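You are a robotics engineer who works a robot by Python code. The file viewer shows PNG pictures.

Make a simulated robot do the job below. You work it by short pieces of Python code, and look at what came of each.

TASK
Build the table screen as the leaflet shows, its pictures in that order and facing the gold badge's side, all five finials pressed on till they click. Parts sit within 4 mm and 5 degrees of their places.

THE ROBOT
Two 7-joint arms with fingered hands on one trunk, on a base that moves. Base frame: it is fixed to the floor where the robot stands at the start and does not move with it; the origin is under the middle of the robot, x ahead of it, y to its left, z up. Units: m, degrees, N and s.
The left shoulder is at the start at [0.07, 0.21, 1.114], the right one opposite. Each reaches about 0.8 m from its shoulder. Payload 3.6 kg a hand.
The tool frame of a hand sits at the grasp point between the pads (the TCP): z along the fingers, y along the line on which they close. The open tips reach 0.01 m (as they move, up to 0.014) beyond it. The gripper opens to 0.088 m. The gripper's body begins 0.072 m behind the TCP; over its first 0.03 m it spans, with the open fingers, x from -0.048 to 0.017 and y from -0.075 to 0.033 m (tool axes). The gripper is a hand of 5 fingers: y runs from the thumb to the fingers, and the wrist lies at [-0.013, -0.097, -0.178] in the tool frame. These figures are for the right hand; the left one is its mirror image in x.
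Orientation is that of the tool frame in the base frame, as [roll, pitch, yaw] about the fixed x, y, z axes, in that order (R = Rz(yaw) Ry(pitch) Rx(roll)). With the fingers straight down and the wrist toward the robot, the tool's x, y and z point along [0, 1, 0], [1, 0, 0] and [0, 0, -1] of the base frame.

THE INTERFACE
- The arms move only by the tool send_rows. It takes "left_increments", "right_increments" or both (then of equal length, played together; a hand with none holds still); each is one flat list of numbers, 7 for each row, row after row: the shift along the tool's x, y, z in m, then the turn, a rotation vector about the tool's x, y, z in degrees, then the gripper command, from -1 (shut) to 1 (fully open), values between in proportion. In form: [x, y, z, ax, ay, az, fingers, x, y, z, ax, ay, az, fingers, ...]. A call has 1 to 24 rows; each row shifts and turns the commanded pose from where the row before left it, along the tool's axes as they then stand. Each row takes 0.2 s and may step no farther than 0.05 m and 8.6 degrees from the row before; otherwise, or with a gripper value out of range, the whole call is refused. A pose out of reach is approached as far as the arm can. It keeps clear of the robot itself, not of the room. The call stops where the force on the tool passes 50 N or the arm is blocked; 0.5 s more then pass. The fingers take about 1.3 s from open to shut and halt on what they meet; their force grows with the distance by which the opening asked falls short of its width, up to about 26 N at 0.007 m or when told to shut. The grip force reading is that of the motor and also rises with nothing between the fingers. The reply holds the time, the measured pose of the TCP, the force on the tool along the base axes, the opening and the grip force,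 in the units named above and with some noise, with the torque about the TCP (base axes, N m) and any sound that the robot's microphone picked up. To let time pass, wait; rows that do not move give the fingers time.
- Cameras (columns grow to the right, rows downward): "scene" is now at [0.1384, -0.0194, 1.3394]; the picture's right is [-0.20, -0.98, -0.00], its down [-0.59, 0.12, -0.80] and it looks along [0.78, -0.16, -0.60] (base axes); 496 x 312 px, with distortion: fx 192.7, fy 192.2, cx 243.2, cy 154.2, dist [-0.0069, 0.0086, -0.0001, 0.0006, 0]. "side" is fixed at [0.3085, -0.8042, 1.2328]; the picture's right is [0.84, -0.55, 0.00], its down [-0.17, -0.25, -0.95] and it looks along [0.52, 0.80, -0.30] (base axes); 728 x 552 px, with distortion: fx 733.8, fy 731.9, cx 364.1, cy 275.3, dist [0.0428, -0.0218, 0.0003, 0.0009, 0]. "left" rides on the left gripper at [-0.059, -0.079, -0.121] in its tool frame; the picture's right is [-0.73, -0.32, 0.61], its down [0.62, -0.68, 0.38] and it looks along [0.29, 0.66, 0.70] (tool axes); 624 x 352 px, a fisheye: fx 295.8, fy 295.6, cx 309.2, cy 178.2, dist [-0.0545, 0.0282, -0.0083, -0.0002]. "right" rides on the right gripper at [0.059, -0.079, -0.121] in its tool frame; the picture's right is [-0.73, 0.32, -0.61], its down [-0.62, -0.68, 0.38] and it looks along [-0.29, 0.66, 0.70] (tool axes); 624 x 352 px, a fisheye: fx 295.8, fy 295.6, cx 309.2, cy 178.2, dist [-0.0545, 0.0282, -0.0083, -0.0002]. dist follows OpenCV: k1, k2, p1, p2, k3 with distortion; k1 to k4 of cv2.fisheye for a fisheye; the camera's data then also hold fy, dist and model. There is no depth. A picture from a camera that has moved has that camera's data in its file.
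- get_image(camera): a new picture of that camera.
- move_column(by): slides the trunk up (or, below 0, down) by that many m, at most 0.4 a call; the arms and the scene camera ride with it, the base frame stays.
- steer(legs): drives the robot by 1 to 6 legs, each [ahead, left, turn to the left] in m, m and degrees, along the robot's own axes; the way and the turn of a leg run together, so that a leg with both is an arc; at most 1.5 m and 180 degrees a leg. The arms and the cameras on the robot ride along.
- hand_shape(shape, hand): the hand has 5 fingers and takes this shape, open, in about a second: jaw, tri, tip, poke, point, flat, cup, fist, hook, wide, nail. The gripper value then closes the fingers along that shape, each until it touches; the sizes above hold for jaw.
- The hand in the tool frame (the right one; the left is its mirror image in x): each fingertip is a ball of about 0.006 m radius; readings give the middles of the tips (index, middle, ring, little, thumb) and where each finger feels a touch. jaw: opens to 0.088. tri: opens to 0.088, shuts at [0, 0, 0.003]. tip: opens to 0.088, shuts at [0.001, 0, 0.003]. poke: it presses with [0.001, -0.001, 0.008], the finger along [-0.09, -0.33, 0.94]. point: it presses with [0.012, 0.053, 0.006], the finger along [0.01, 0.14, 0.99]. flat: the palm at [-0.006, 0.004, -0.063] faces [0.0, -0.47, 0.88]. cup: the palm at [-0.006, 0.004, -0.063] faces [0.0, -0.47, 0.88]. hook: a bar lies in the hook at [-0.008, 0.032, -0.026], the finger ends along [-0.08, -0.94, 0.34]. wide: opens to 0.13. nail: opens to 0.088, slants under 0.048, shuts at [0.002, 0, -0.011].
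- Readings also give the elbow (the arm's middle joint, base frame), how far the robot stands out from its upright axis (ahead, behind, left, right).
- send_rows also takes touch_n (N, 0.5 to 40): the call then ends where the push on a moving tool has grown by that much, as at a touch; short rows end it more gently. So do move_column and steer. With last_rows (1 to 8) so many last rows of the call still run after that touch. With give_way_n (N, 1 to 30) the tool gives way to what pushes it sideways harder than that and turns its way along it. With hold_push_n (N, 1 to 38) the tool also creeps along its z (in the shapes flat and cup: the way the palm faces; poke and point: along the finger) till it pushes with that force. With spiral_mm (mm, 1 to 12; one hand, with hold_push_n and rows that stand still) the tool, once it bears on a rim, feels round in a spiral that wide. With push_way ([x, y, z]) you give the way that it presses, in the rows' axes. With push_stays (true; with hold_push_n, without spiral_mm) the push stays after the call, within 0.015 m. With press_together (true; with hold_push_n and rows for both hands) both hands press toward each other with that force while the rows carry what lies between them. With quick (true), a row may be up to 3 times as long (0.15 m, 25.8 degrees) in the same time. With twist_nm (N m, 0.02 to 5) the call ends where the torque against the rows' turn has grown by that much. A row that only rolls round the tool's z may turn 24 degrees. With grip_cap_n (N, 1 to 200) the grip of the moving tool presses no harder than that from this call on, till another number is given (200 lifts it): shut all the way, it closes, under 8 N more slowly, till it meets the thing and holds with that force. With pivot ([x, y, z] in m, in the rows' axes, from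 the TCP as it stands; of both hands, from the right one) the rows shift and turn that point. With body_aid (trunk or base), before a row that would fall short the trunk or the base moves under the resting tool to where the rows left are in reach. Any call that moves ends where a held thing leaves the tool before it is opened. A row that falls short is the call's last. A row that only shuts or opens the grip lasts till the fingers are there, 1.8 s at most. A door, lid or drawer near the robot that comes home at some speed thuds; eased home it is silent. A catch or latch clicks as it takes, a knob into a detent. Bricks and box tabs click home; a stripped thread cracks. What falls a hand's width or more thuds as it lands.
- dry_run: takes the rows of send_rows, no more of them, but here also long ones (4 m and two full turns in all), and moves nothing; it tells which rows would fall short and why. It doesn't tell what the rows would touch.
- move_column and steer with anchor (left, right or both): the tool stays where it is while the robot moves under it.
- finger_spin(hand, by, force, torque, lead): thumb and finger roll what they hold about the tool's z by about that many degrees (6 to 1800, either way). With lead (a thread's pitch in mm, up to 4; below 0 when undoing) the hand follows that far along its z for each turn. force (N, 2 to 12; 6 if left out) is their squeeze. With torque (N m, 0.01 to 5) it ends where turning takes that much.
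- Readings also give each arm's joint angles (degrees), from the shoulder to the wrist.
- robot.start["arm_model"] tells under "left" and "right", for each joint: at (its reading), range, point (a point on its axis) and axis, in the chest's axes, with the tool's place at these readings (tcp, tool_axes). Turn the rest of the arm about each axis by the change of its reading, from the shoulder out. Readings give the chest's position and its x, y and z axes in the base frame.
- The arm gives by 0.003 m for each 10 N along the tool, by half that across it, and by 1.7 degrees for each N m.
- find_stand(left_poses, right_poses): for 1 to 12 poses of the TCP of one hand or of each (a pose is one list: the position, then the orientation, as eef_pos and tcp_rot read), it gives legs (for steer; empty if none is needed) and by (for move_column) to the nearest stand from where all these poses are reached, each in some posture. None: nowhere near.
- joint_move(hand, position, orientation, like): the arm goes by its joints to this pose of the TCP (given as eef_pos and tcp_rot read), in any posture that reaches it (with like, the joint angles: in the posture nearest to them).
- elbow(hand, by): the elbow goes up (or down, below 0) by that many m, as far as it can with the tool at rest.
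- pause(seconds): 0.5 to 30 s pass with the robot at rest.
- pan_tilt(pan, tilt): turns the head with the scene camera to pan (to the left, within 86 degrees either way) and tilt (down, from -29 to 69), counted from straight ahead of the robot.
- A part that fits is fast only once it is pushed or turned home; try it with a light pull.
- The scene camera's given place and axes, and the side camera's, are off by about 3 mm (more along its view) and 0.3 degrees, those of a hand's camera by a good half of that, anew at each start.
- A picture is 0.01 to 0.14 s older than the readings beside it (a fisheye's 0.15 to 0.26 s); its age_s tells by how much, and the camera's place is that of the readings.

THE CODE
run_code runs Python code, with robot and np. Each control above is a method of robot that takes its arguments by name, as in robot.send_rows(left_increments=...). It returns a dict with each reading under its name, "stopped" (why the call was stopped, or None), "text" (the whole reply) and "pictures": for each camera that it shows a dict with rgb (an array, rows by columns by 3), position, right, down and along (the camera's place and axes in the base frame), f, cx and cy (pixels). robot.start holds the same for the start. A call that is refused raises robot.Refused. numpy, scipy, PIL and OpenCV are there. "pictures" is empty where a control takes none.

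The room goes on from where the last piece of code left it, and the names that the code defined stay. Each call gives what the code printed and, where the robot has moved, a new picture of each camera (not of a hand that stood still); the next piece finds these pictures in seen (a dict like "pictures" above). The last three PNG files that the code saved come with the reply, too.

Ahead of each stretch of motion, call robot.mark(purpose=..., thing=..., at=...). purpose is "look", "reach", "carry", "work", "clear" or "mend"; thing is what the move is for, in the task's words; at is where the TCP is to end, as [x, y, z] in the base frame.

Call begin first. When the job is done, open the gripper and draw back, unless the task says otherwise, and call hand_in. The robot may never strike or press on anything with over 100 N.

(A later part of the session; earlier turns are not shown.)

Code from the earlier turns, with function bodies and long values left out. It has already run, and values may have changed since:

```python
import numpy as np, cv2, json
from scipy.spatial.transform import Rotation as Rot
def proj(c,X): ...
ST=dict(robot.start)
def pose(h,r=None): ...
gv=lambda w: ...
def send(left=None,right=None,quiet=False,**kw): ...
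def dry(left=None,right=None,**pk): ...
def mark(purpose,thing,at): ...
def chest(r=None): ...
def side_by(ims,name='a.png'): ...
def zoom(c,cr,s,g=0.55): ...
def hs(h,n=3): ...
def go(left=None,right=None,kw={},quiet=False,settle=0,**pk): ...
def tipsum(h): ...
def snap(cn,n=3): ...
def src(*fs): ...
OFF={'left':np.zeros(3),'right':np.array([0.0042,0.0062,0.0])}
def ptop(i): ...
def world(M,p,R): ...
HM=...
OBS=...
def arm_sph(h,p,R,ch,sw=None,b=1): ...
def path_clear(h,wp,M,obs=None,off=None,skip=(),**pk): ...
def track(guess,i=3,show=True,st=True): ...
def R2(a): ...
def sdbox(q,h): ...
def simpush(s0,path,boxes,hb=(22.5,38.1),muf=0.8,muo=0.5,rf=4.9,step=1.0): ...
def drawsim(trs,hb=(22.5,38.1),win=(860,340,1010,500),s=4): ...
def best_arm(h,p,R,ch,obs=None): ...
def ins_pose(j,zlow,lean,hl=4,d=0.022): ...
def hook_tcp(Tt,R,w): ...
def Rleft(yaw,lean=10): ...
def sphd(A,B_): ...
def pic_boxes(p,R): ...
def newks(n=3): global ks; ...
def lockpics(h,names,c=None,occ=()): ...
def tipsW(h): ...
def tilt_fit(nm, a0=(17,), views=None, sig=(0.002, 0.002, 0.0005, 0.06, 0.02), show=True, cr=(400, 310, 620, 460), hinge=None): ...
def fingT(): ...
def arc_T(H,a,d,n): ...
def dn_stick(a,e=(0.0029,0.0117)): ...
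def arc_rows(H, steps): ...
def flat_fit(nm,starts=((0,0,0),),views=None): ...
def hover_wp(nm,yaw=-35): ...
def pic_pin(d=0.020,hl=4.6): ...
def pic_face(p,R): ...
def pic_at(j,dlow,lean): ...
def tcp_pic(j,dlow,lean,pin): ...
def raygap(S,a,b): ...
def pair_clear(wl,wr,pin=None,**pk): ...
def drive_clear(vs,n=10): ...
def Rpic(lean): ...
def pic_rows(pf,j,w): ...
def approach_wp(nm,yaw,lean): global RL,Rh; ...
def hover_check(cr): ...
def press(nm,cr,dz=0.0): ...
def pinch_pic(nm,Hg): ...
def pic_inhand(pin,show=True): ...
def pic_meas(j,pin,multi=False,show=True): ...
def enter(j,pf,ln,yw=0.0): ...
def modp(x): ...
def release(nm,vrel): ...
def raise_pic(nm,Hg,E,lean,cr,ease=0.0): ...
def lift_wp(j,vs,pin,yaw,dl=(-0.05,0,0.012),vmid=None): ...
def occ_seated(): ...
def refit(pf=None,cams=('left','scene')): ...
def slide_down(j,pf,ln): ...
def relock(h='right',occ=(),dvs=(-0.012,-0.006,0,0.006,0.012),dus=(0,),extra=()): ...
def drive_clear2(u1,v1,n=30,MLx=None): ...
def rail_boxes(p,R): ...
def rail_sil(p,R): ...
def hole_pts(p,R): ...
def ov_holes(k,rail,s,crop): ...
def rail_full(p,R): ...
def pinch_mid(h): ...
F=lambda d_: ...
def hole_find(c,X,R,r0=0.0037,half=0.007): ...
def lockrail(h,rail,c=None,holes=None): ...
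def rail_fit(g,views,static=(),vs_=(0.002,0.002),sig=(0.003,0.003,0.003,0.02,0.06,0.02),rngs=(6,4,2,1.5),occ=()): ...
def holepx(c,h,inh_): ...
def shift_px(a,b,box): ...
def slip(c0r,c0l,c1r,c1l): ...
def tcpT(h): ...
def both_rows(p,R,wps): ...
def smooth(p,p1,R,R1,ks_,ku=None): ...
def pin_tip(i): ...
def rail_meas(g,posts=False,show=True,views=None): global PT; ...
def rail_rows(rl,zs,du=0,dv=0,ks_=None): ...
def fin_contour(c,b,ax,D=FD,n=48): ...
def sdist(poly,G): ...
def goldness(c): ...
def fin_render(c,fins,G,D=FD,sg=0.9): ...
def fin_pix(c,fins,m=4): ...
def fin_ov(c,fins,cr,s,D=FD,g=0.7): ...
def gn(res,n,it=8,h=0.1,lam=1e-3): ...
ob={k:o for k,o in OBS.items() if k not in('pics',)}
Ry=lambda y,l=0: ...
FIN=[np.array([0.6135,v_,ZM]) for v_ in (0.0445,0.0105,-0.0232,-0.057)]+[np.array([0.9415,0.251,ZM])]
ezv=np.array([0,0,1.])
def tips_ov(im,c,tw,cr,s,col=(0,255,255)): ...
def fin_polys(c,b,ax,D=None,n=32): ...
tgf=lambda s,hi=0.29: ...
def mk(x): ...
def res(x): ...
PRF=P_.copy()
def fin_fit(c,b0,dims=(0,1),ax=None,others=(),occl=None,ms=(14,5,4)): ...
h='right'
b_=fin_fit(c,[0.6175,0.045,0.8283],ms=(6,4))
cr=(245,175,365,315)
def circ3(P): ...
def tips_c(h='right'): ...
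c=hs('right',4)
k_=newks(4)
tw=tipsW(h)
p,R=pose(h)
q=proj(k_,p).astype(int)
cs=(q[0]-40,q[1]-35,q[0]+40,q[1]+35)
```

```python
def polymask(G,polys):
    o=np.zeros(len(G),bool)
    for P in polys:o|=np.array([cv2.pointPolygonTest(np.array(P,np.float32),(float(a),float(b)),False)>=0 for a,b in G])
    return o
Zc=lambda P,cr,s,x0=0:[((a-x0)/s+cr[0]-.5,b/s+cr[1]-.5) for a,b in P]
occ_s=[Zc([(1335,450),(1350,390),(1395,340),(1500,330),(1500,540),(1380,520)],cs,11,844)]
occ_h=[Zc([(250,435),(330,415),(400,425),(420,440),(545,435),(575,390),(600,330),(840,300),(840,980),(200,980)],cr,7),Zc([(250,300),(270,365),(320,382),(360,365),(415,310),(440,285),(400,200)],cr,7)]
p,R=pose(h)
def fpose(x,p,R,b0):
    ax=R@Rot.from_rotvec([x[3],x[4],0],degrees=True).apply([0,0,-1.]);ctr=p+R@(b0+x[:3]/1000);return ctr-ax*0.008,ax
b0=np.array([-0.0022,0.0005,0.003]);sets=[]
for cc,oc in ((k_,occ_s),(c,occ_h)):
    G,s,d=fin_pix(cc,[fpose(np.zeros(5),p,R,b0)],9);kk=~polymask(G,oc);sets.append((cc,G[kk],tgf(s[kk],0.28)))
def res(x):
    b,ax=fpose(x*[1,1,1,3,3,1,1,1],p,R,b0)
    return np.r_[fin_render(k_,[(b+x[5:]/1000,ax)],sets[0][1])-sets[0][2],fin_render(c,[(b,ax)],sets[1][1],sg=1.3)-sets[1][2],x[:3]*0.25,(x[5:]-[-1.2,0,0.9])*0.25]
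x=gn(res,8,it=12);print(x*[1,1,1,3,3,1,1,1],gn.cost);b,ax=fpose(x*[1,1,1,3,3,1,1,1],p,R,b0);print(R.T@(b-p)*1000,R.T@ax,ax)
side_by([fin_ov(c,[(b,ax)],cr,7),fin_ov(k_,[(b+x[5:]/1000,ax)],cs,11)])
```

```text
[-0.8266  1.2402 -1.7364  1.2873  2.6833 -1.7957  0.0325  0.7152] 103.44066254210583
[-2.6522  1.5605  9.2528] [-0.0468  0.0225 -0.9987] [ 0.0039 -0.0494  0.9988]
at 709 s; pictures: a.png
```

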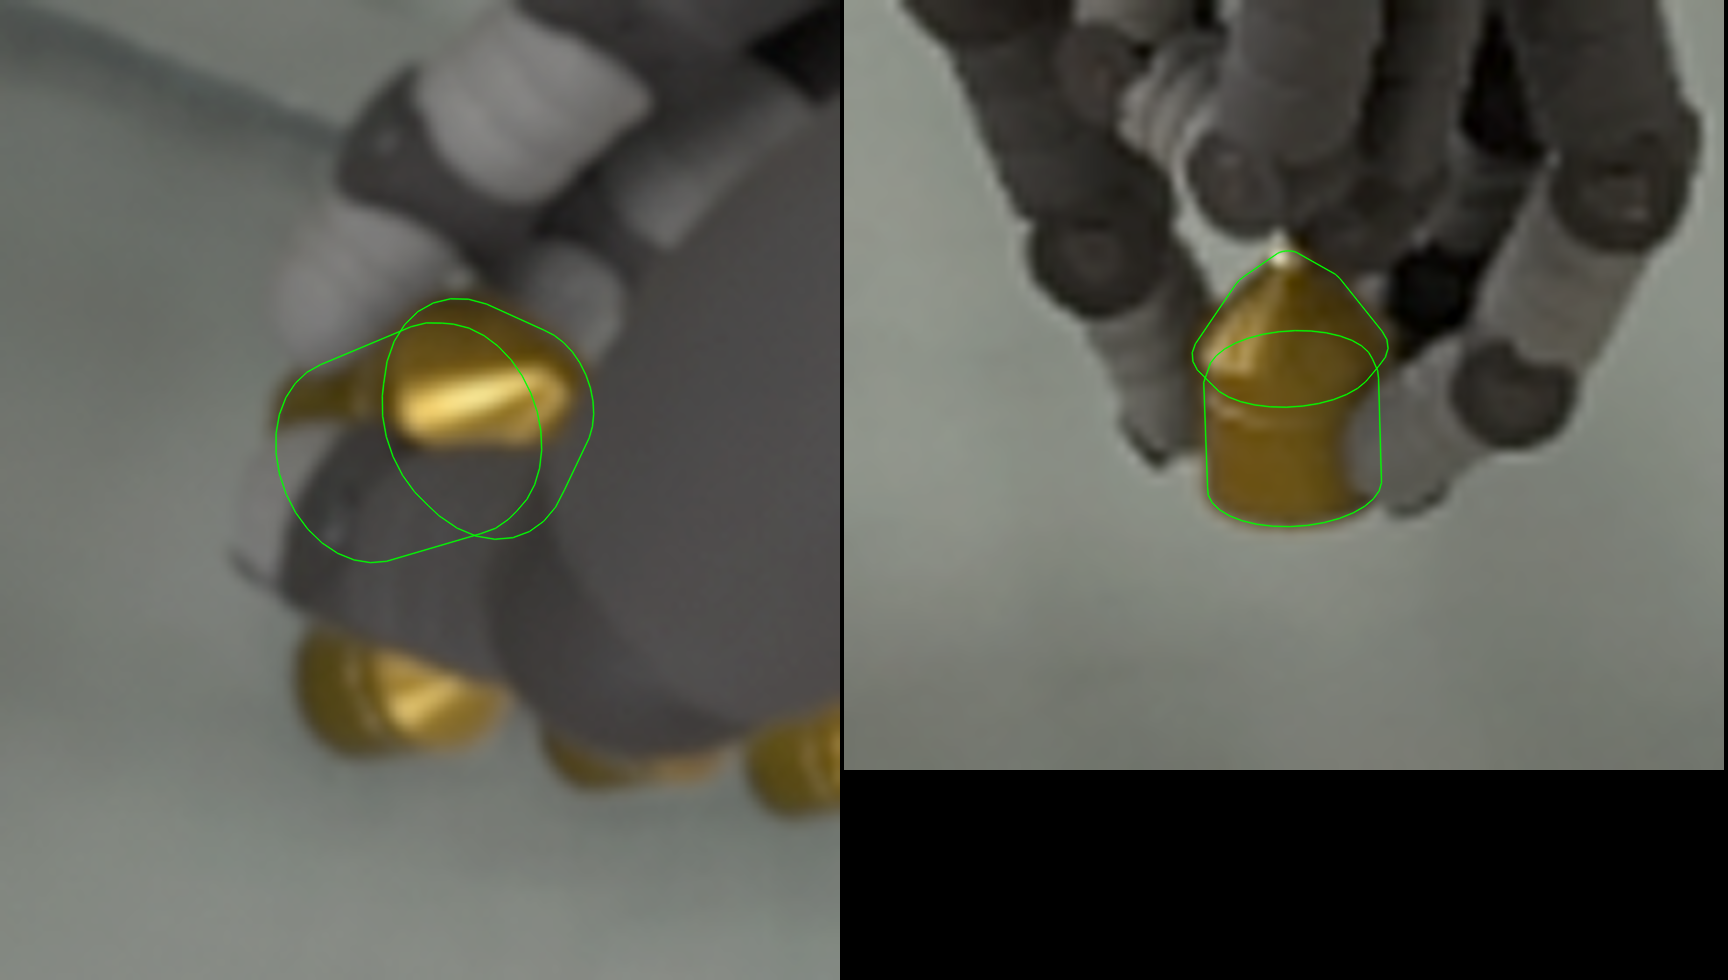

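```python
def tips_now(n=4,h='right'):
    A=[];Tc=[]
    for i in range(n):
        r=robot.get_image(camera='scene');A.append(np.array(r[h+'_fingertips'])[[0,1,4]]);Tc.append([t if t is not None else [np.nan]*3 for t in np.array(r.get(h+'_touch',[None]*5),dtype=object)[[0,1,4]]])
    return np.mean(A,0),np.nanmean(np.array(Tc,float),0),r
try:
    t_,tc_,r=tips_now(6);print(r['clock'],t_*1000,tc_*1000,circ3(t_),circ3(tc_),r['right_gripper_width'],r['right_finger_force'])
except Exception as e:print(e, robot.get_image(camera='scene').keys())
for i in range(5):print(pin_tip(i),ptop(i))
```

```text
'right_fingertips' dict_keys(['stopped', 'text', 'taken', 'pictures'])
[0.85   0.8377 1.0695] [0.85   0.8376 1.0455]
[0.855  0.7492 1.0696] [0.855  0.7492 1.0456]
[0.8586 0.6616 1.0695] [0.8588 0.6616 1.0455]
[0.8638 0.5736 1.0695] [0.8639 0.5736 1.0455]
[0.8697 0.4861 1.0695] [0.8696 0.486  1.0455]
at 709 s; pictures: none, as the robot has not moved
```

```python
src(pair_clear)
FT=np.array([-0.0024,0.0012,0.0098])   # finial bottom in tool frame
for y in (0,6,12,18,24):
    print(y,best_arm('right',pin_tip(0)+[0,0,.01],Ry(y),chest(),ob),best_arm('right',pin_tip(1)+[0,0,.01],Ry(y),chest(),ob))
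ob={k:v for k,v in OBS.items() if k!='pics'}
def hov(i,yaw,dz,off=(0.002,0.0018,0.0012)): R=Ry(yaw);return pin_tip(i)+[0,0,-0.002+dz]-R@FT-np.array(off),R
P0,R0_=hov(0,15,0.012)
wp=[(np.array([.64,.14,1.0]),Ry(-16),-1),(np.array([.76,.42,1.125]),Ry(-3),-1),(np.array([.83,.70,1.125]),Ry(10),-1),(P0+[0,-0.008,0.025],R0_,-1),(P0,R0_,-1,0.4)]
path_clear('right',wp,HM['tri'],off=np.array([0.002,0.0018,0.0012]));dry(right=wp)
```

```text
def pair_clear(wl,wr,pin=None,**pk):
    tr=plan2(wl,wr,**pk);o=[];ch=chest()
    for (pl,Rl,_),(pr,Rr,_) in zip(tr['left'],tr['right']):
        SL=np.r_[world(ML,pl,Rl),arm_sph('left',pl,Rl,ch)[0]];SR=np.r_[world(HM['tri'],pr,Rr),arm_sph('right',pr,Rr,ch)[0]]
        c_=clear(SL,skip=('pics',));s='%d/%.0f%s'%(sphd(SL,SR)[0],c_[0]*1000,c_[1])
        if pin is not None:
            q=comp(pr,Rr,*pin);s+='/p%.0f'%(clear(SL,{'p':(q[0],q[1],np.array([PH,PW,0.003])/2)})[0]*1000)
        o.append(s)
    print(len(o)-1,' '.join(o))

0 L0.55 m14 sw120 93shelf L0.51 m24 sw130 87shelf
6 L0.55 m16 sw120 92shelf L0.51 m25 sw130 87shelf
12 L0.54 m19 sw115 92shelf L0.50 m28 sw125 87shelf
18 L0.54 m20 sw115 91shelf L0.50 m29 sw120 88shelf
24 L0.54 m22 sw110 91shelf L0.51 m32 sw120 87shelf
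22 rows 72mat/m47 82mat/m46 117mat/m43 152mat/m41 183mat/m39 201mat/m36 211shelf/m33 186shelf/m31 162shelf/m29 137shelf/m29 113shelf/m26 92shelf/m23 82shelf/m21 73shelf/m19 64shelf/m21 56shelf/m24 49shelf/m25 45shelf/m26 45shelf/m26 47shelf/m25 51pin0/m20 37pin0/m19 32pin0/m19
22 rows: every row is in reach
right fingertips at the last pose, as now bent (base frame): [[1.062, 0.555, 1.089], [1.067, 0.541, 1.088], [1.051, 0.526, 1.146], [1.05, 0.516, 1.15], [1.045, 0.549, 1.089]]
at 709 s; pictures: scene, side
```

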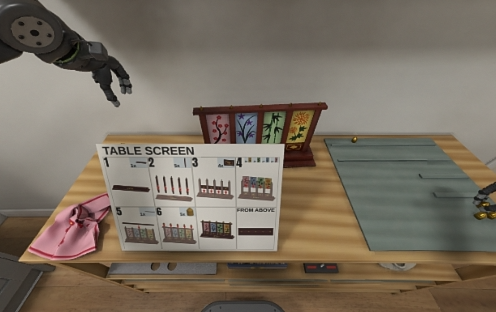

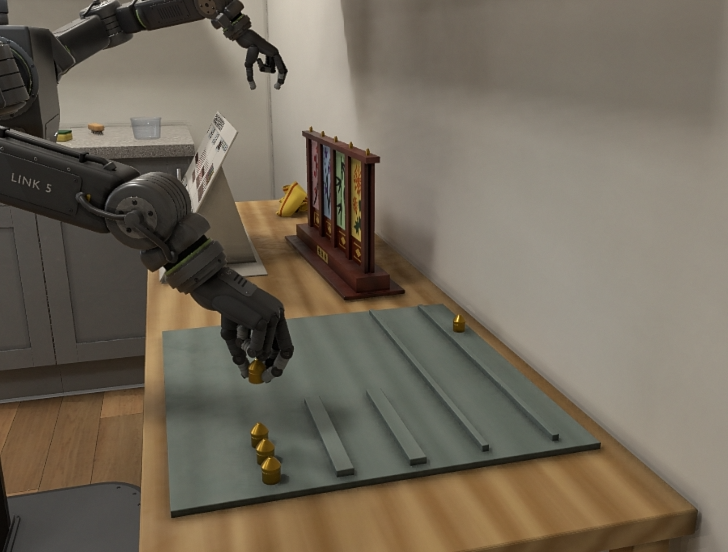

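```python
pl,Rl=pose('left');SL=np.r_[world(HM['tri']*[-1,1,1,1],pl,Rl),arm_sph('left',pl,Rl,chest())[0]]
SR=np.r_[world(HM['tri'],P0,R0_),arm_sph('right',P0,R0_,chest())[0]];d_=sphd(SL,SR);print(d_)
if d_[0]>25:
    r=go(right=wp,settle=2);tipsum(h);print(ST['right_touch'],tips_c()*1000)
    c=hs('right',4);cl=hs('left',4);k_=newks(4)
    side_by([zoom(c,(150,100,450,340),3,0.6),zoom(cl,(420,10,570,130),6,0.6)])
```

```text
(66, (np.int64(29), np.int64(29)))
t=715.2 stop=None
 r p=[0.8452 0.8367 1.0928] y=[0.966 0.259 0.005] z=[ 0.005  0.003 -1.   ] F=[-0.3 -0.5 -0.2] w=0.0067 gf=15 xx--x el=[0.6  0.54 1.26] q=106 -2 -96 65 77 -68 57
 {'right_mean force': [-0.03, 0.06, -0.44]}
715.2 idx [ 5.6 -0.6  0.4] mid [-12.9  10.2   2. ] th [ 0.4 -5.5  2.2] w 6.7 gf 15.3
[[0.0005, 0.0008, -0.0018], [-0.0114, 0.0081, 0.0031], None, None, [-0.0008, -0.0056, 0.0029]] [-3.9358  4.3104  1.5333 10.7258]
at 715 s; pictures: scene, right, side, a.png
```

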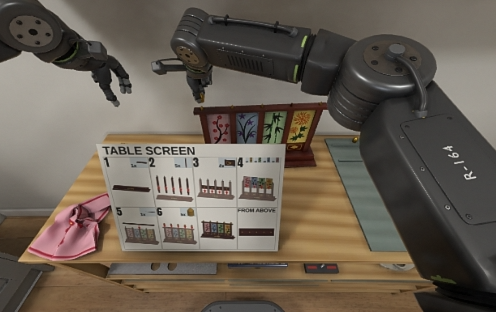

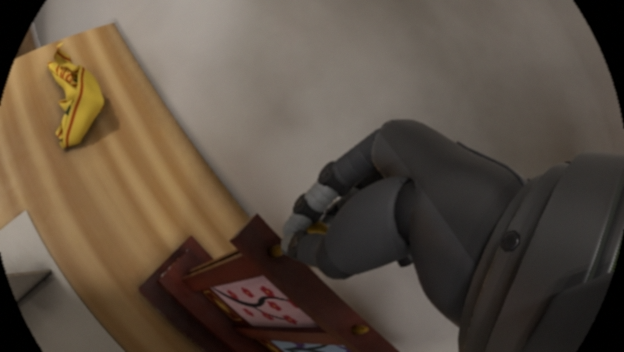

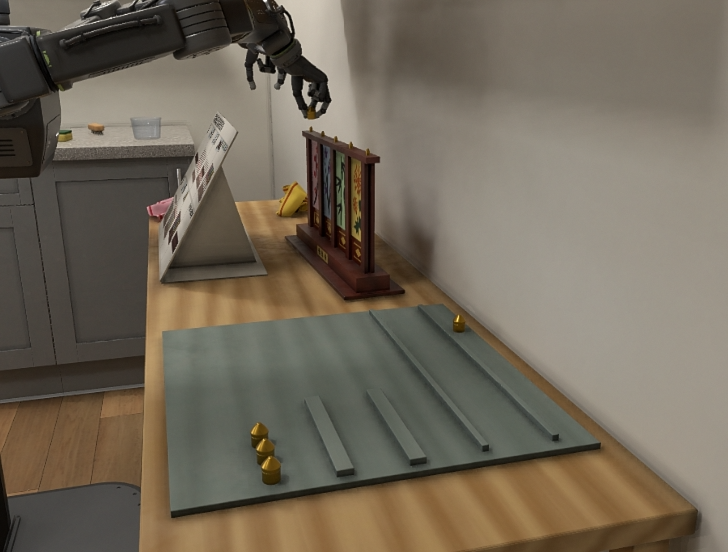

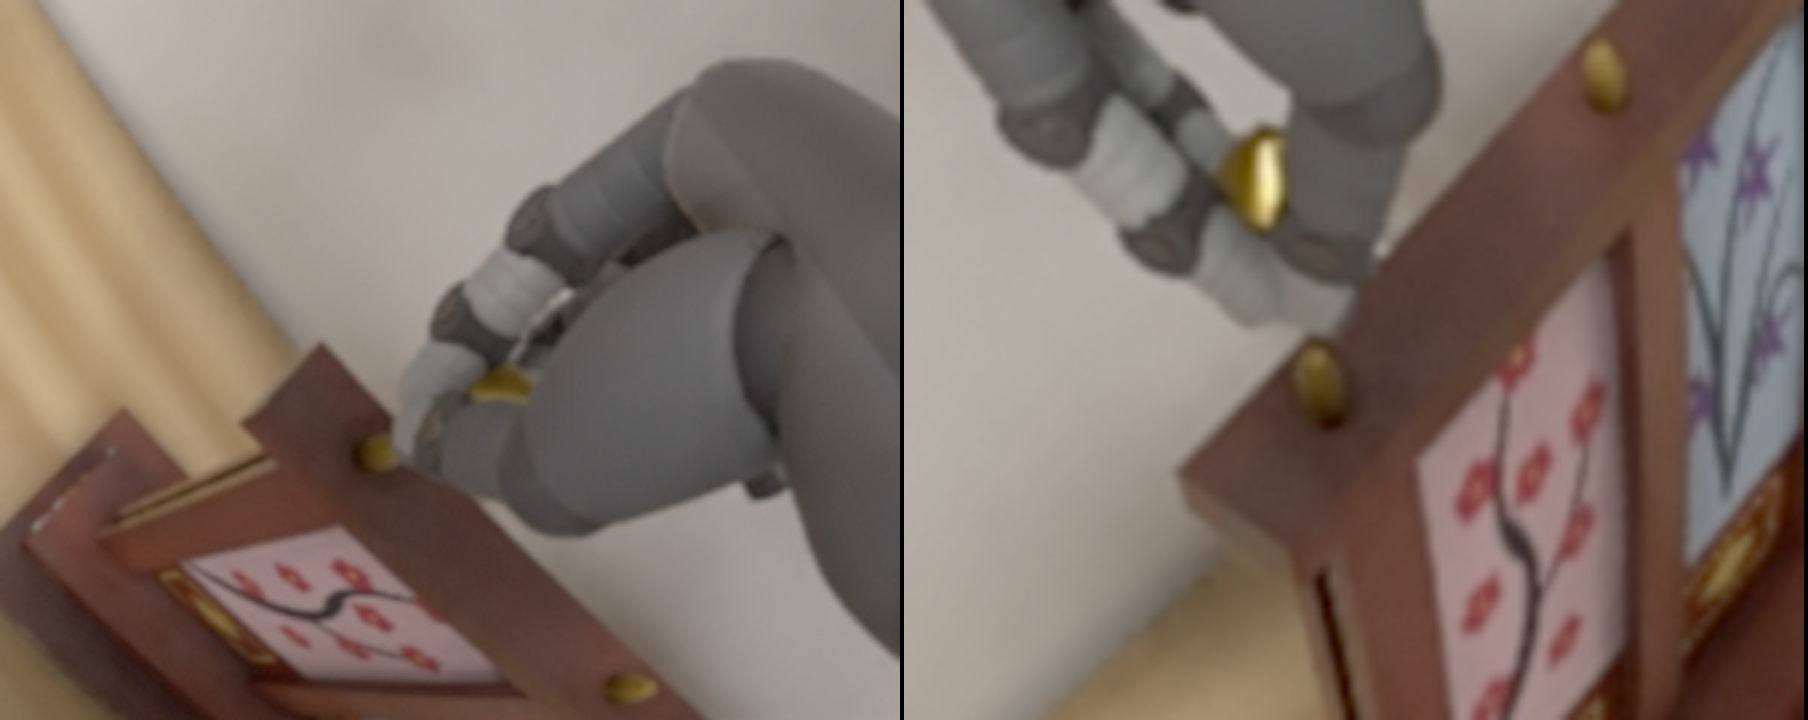

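```python
sc=snap('scene',6);k_=newks(6);tw=tipsW(h)
side_by([zoom(k_,(285,80,345,145),14,0.6),zoom(sc,(180,75,220,120),20,0.55)],'a.png')
side_by([zoom(c,(260,190,350,280),10,0.55),zoom(cl,(445,15,520,90),12,0.55)],'b.png')
```

```text
at 715 s; pictures: a.png, b.png
```

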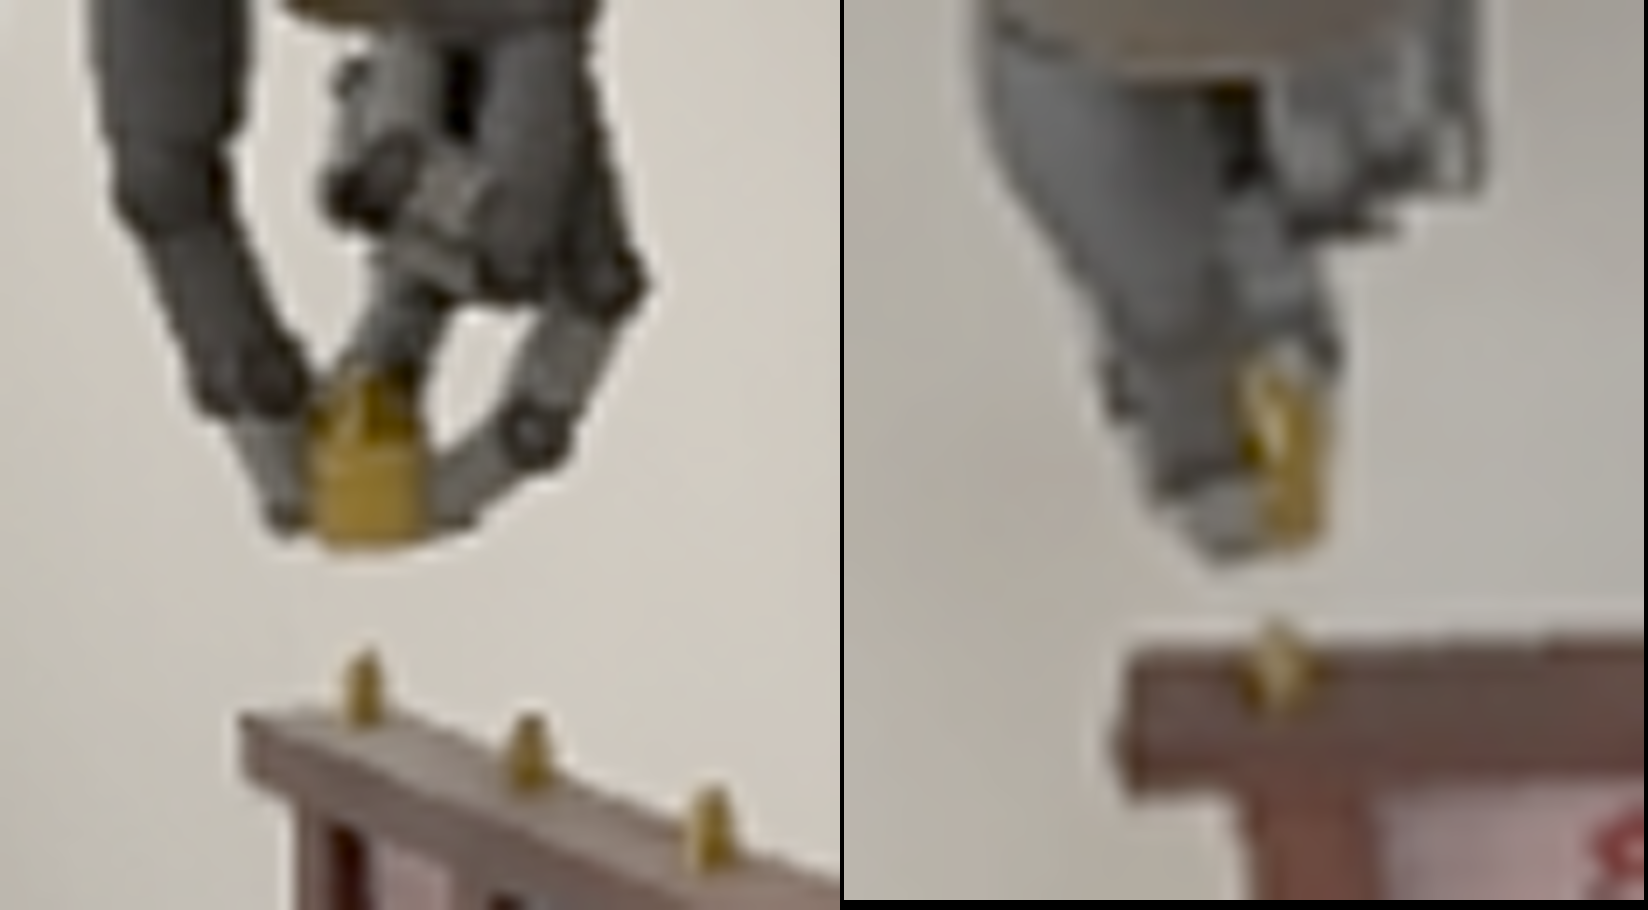

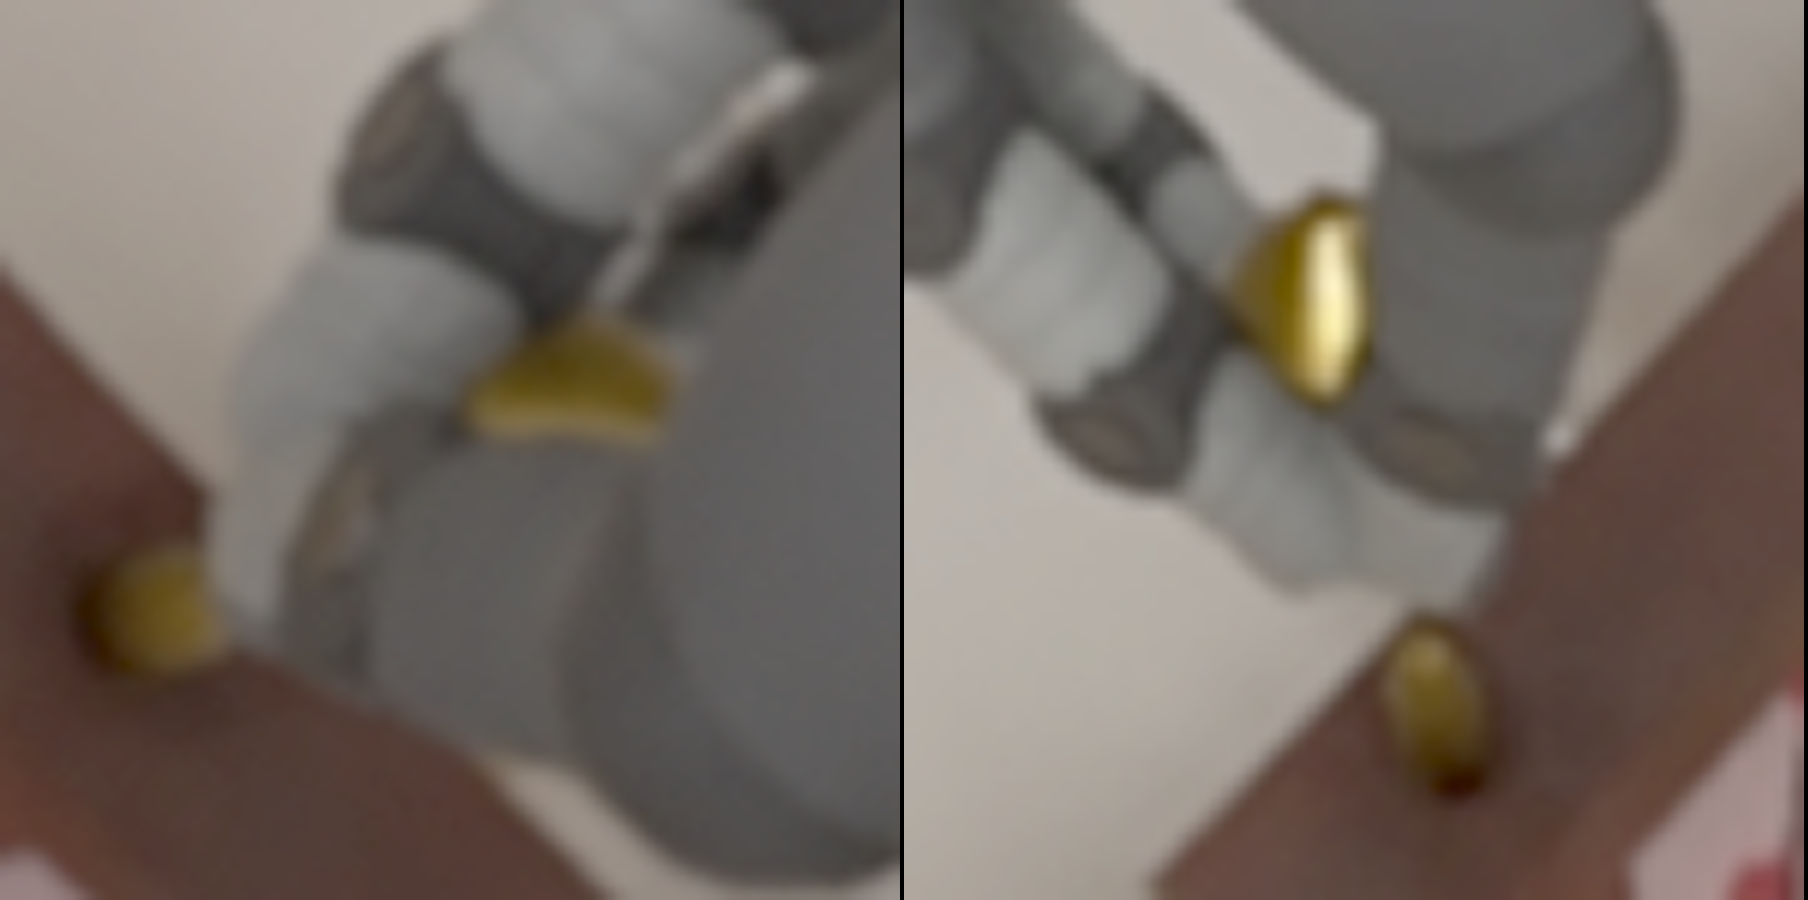

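```python
PIN=np.array([[.003,0],[.003,.003],[.003,.0035],[.003,.005],[.0021,.0088],[.0008,.0112]])
def rail_top(i): return ptop(i)+[0,0,0.0112]
def pix(c,fins,D,m):
    Q=[q for b,ax in fins for q in fin_polys(c,b,ax,D)];q=np.vstack(Q);x0,y0=np.floor(q.min(0)-m).astype(int);x1,y1=np.ceil(q.max(0)+m).astype(int)
    yy,xx=np.mgrid[max(y0,0):min(y1,c['rgb'].shape[0]),max(x0,0):min(x1,c['rgb'].shape[1])];G=np.c_[xx.ravel(),yy.ravel()].astype(float)
    d=np.min([sdist(q,G) for q in Q],0);k=d<m;return G[k],goldness(c)[yy.ravel()[k],xx.ravel()[k]],d[k]
def pin_lock(c,i,occ=(),ms=(8,3),hi=0.24,sg=1.1):
    c=dict(c);X=rail_top(i);d=X-c['position'];d/=np.linalg.norm(d);e1=np.cross(d,ezv);e1/=np.linalg.norm(e1);e2=np.cross(d,e1);tot=np.zeros(3)
    for m in ms:
        G,s,_=pix(c,[(X,ezv)],PIN,m);kk=~polymask(G,occ);G,s=G[kk],s[kk];tg=np.clip((s-.05)/(hi-.05),0,1)
        x=gn(lambda x:fin_render(c,[(X+(x[0]*e1+x[1]*e2)/1000,ezv)],G,PIN,sg=2.2 if m>5 else sg)-tg,2,it=8);dd=(x[0]*e1+x[1]*e2)/1000;c['position']=c['position']-dd;tot-=dd
    print(c['name'],'pin',i,'shift',(tot*1000).round(1));return c
OFF['right']=np.array([0.002,0.0018,0.0012]);kr=relock('right');kl=relock('left')
occ_r=[Zc([(200,480),(215,600),(260,660),(500,760),(900,900),(900,0),(400,0)],(260,190),10)]
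cR=pin_lock(kr,0,occ_r,ms=(4,3));cL=pin_lock(kl,0,ms=(5,3));cS=pin_lock(k_,0,ms=(3,2),hi=0.2,sg=0.7);cC=pin_lock(sc,0,ms=(3,2),hi=0.15,sg=0.7)
pm_=[(rail_top(i),ezv) for i in range(2)]
side_by([fin_ov(cR,pm_,(260,190,380,340),5,PIN),fin_ov(cL,pm_,(460,10,550,90),8,PIN)],'a.png');side_by([fin_ov(cS,pm_,(295,100,335,145),16,PIN),fin_ov(cC,pm_,(185,85,240,120),16,PIN)],'b.png')
```

```text
right lock 493 [(744, 0.17)] [2.7 4.7 0.4]
left lock 732 [(1102, 0.19)] [2.4 3.7 2.6]
right pin 0 shift [ 0.   0.1 -0. ]
left pin 0 shift [-0.8  0.8 -1. ]
side pin 0 shift [0.1 0.1 1.4]
scene pin 0 shift [2.1 0.7 3.2]
at 715 s; pictures: a.png, b.png
```

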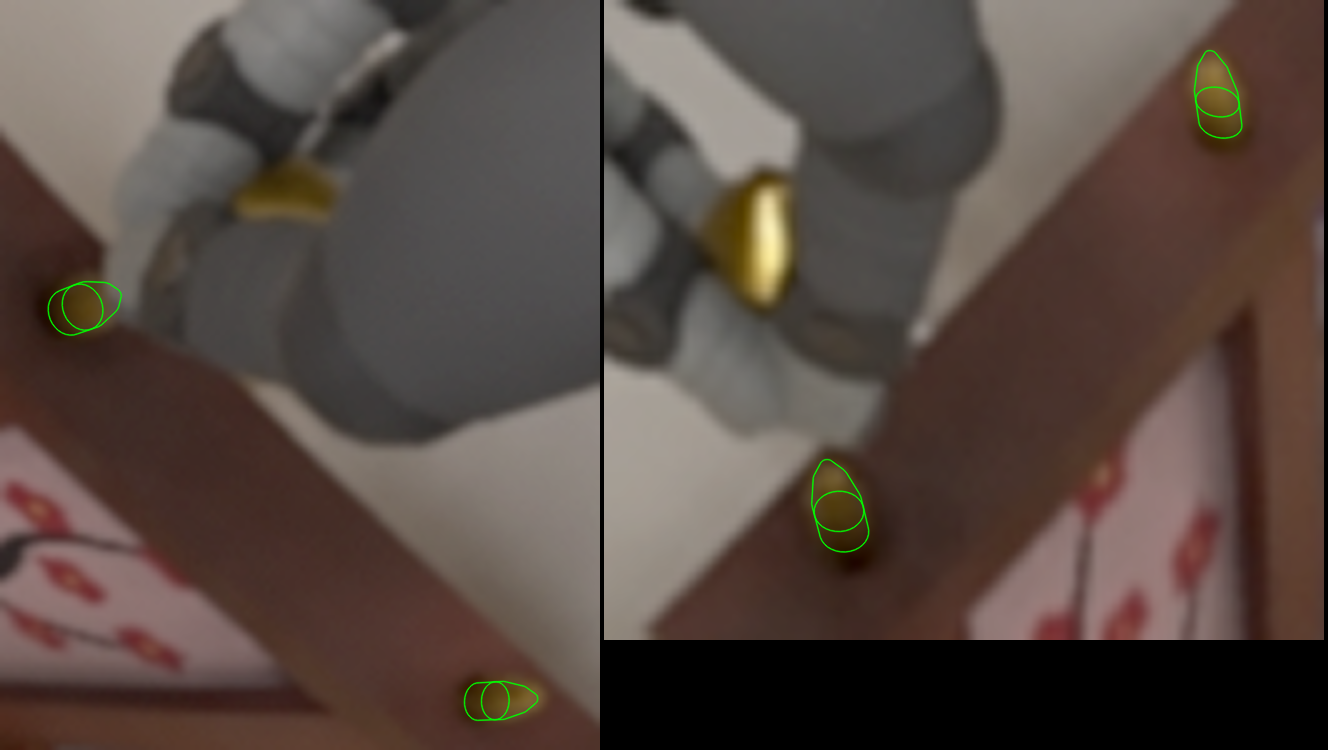

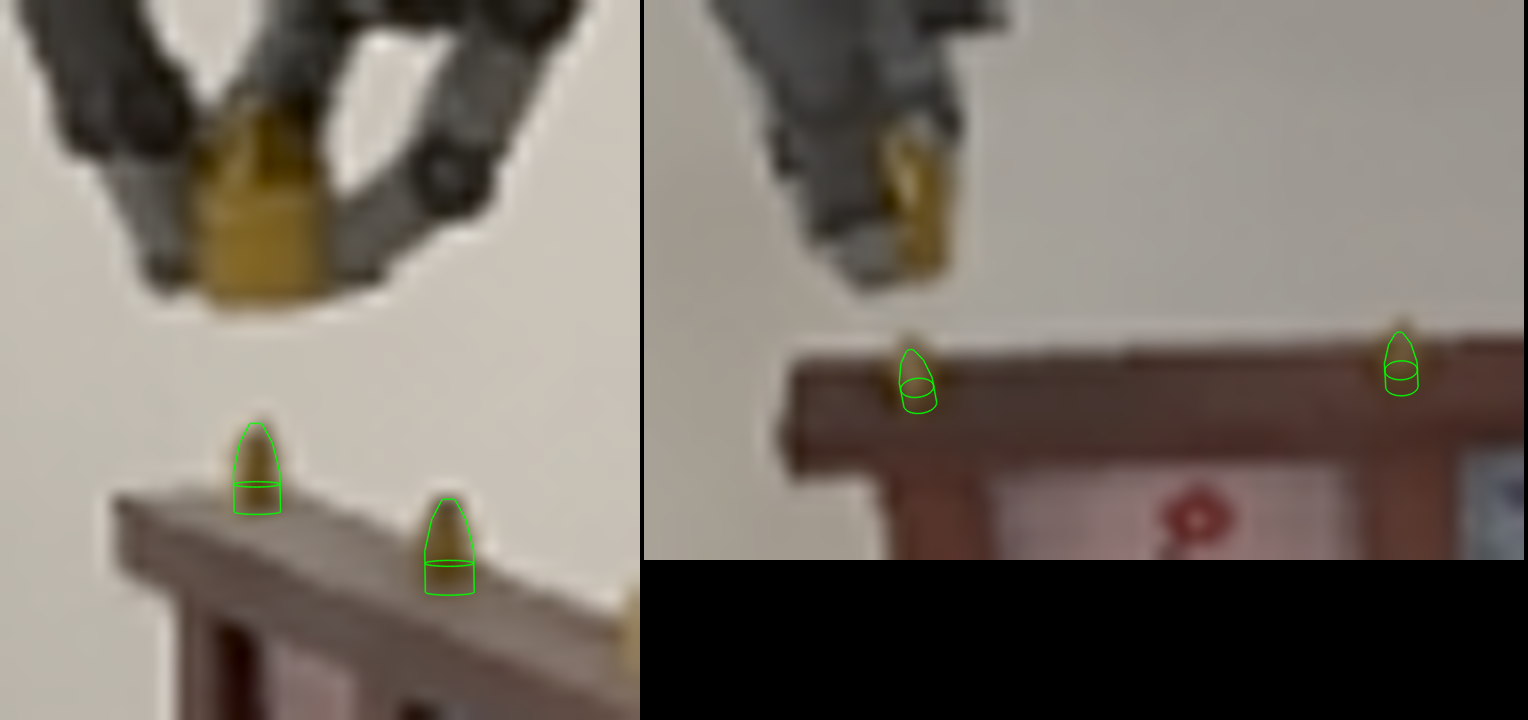

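```python
p,R=tcpT('right');b0=p+R@[-0.0062,0.0023,0.0095];print('guess - pin',(b0-rail_top(0))*1000)
oR=[Zc([(0,420),(470,420),(640,425),(690,360),(740,280),(900,200),(900,900),(0,900)],(260,190),10),Zc([(0,430),(460,430),(560,310),(560,0),(0,0)],(260,190),10)]
oL=[Zc([(1355,150),(1365,350),(1330,395),(1240,300),(1100,150),(904,150),(904,900),(1800,900),(1800,150)],(445,15),12,904)]
oC=[Zc([(1100,300),(1255,340),(1262,440),(1275,480),(1275,600),(1100,600)],(180,75),20,844),Zc([(1100,590),(1500,590),(1500,800),(1100,800)],(180,75),20,844)]
oS=[Zc([(200,620),(600,620),(600,800),(200,800)],(285,80),14)]
def fin_multi(vs,b0,tilt=0.25,ms=(6,3)):
    b=np.array(b0);x=np.zeros(5)
    P_=lambda x:(lambda ax:(b+x[:3]/1000+0.008*(ezv-ax),ax))(Rot.from_rotvec([x[3]*3,x[4]*3,0],degrees=True).apply(ezv))
    xx=np.zeros(5)
    for m in ms:
        S=[]
        for cc,oc,hi,sg,w in vs:
            G,s,d=pix(cc,[P_(xx)],PRF,m);kk=~polymask(G,oc);S.append((cc,G[kk],np.clip((s[kk]-.04)/(hi-.04),0,1),sg,w))
        x=gn(lambda x:np.concatenate([w*(fin_render(cc,[P_(x+xx)],G,sg=sg)-tg) for cc,G,tg,sg,w in S]+[(x+xx)[3:]*tilt,(x+xx)[:3]*0.05]),5,it=10);xx=xx+x
    print('x',xx.round(2),'cost %.0f'%gn.cost);return P_(xx)
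fb=fin_multi([(cS,oS,0.27,0.8,1),(cC,oC,0.22,0.8,1),(cL,oL,0.3,1.2,1),(cR,oR,0.28,1.3,0.7)],b0)
print('bottom - rail top',(fb[0]-rail_top(0))*1000,fb[1],'tool',R.T@(fb[0]-p)*1000)
side_by([fin_ov(cR,[fb],(270,195,350,275),9),fin_ov(cL,[fb],(455,20,510,80),12)],'a.png');side_by([fin_ov(cS,[fb],(295,100,335,140),18),fin_ov(cC,[fb],(185,85,215,115),24)],'b.png')
```

```text
guess - pin [ 1.7518 -1.5541 26.948 ]
x [-0.9   0.3   0.18  0.06 -3.79] cost 88
bottom - rail top [ 2.4282 -1.2251 27.284 ] [-0.1974 -0.0033  0.9803] tool [-6.0567  3.0403  9.1682]
at 715 s; pictures: a.png, b.png
```

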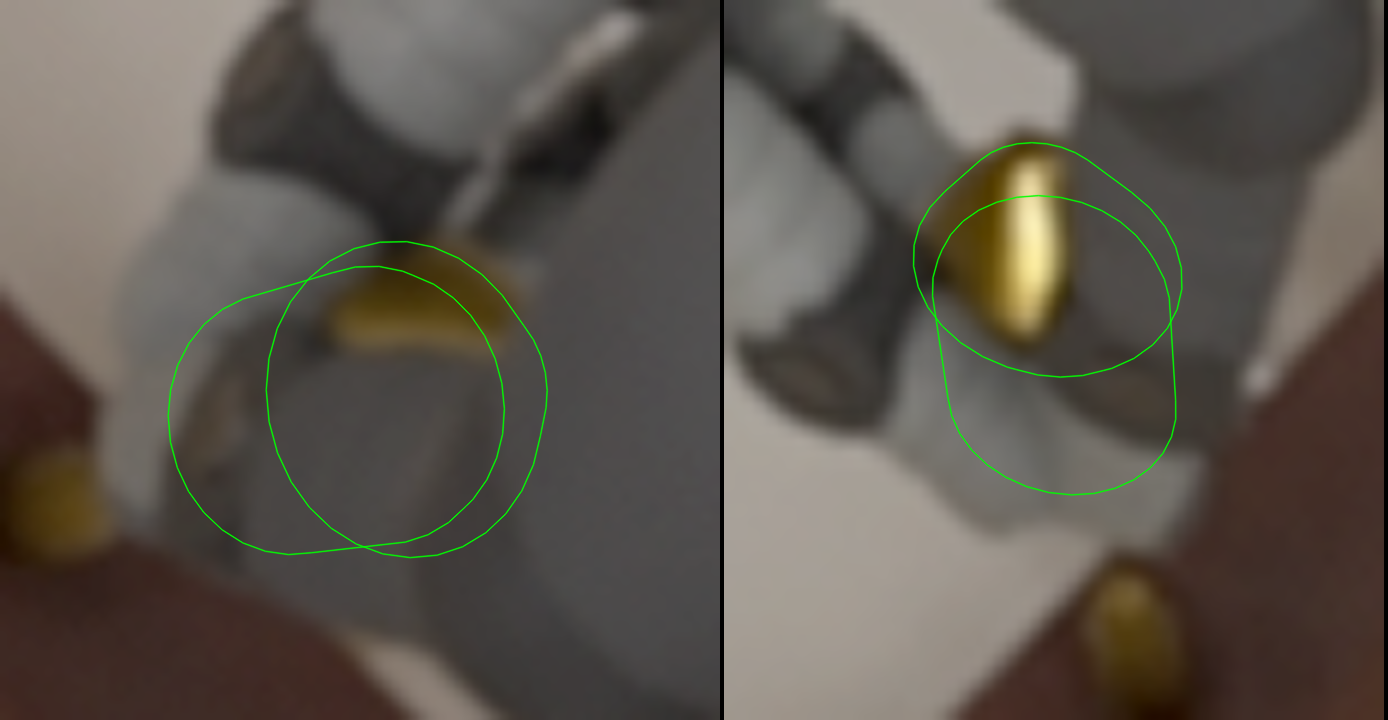

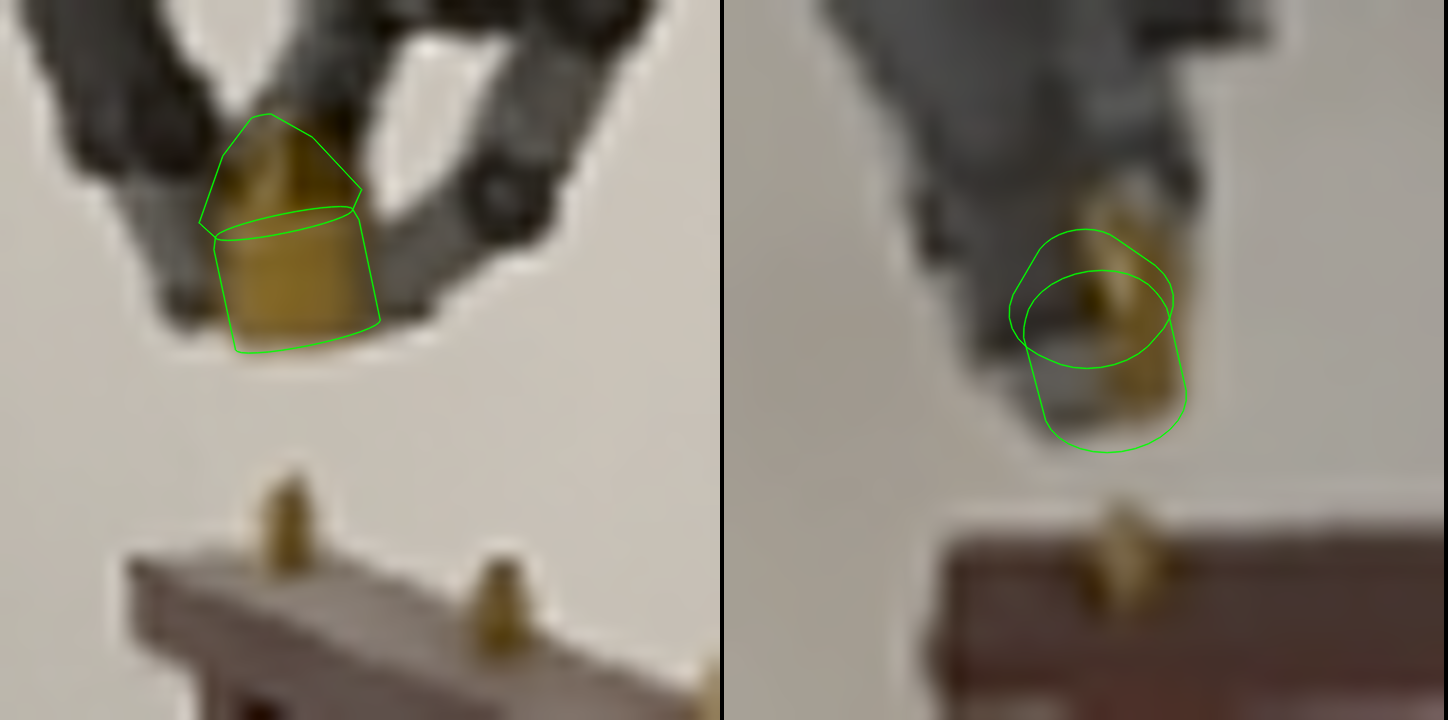

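```python
oR=[Zc([(0,0),(440,0),(440,330),(510,330),(545,270),(720,100),(720,720),(0,720)],(270,195),9)]
oL=[Zc([(1055,60),(1060,250),(945,235),(880,180),(724,180),(724,720),(1384,720),(1384,60)],(455,20),12,724)]
cC2=dict(cC,position=cC['position']-np.array([0.0021,0.0005,0.0032])*0.9)
fb=fin_multi([(cS,oS,0.27,0.8,1),(cC2,oC,0.22,0.8,1),(cL,oL,0.3,1.2,1),(cR,oR,0.28,1.3,0.7)],b0,tilt=1.0)
print('bottom - rail top',(fb[0]-rail_top(0))*1000,fb[1],'tool',R.T@(fb[0]-p)*1000)
side_by([fin_ov(cR,[fb],(270,195,350,275),9),fin_ov(cL,[fb],(455,20,510,80),12)],'a.png');side_by([fin_ov(cS,[fb],(295,100,335,140),18),fin_ov(cC2,[fb],(185,85,215,115),24)],'b.png')
```

```text
x [-0.78  0.23  0.02 -0.07 -3.71] cost 65
bottom - rail top [ 2.5121 -1.3564 27.1159] [-0.1931  0.0039  0.9812] tool [-6.2055  3.0865  9.3362]
at 715 s; pictures: a.png, b.png
```

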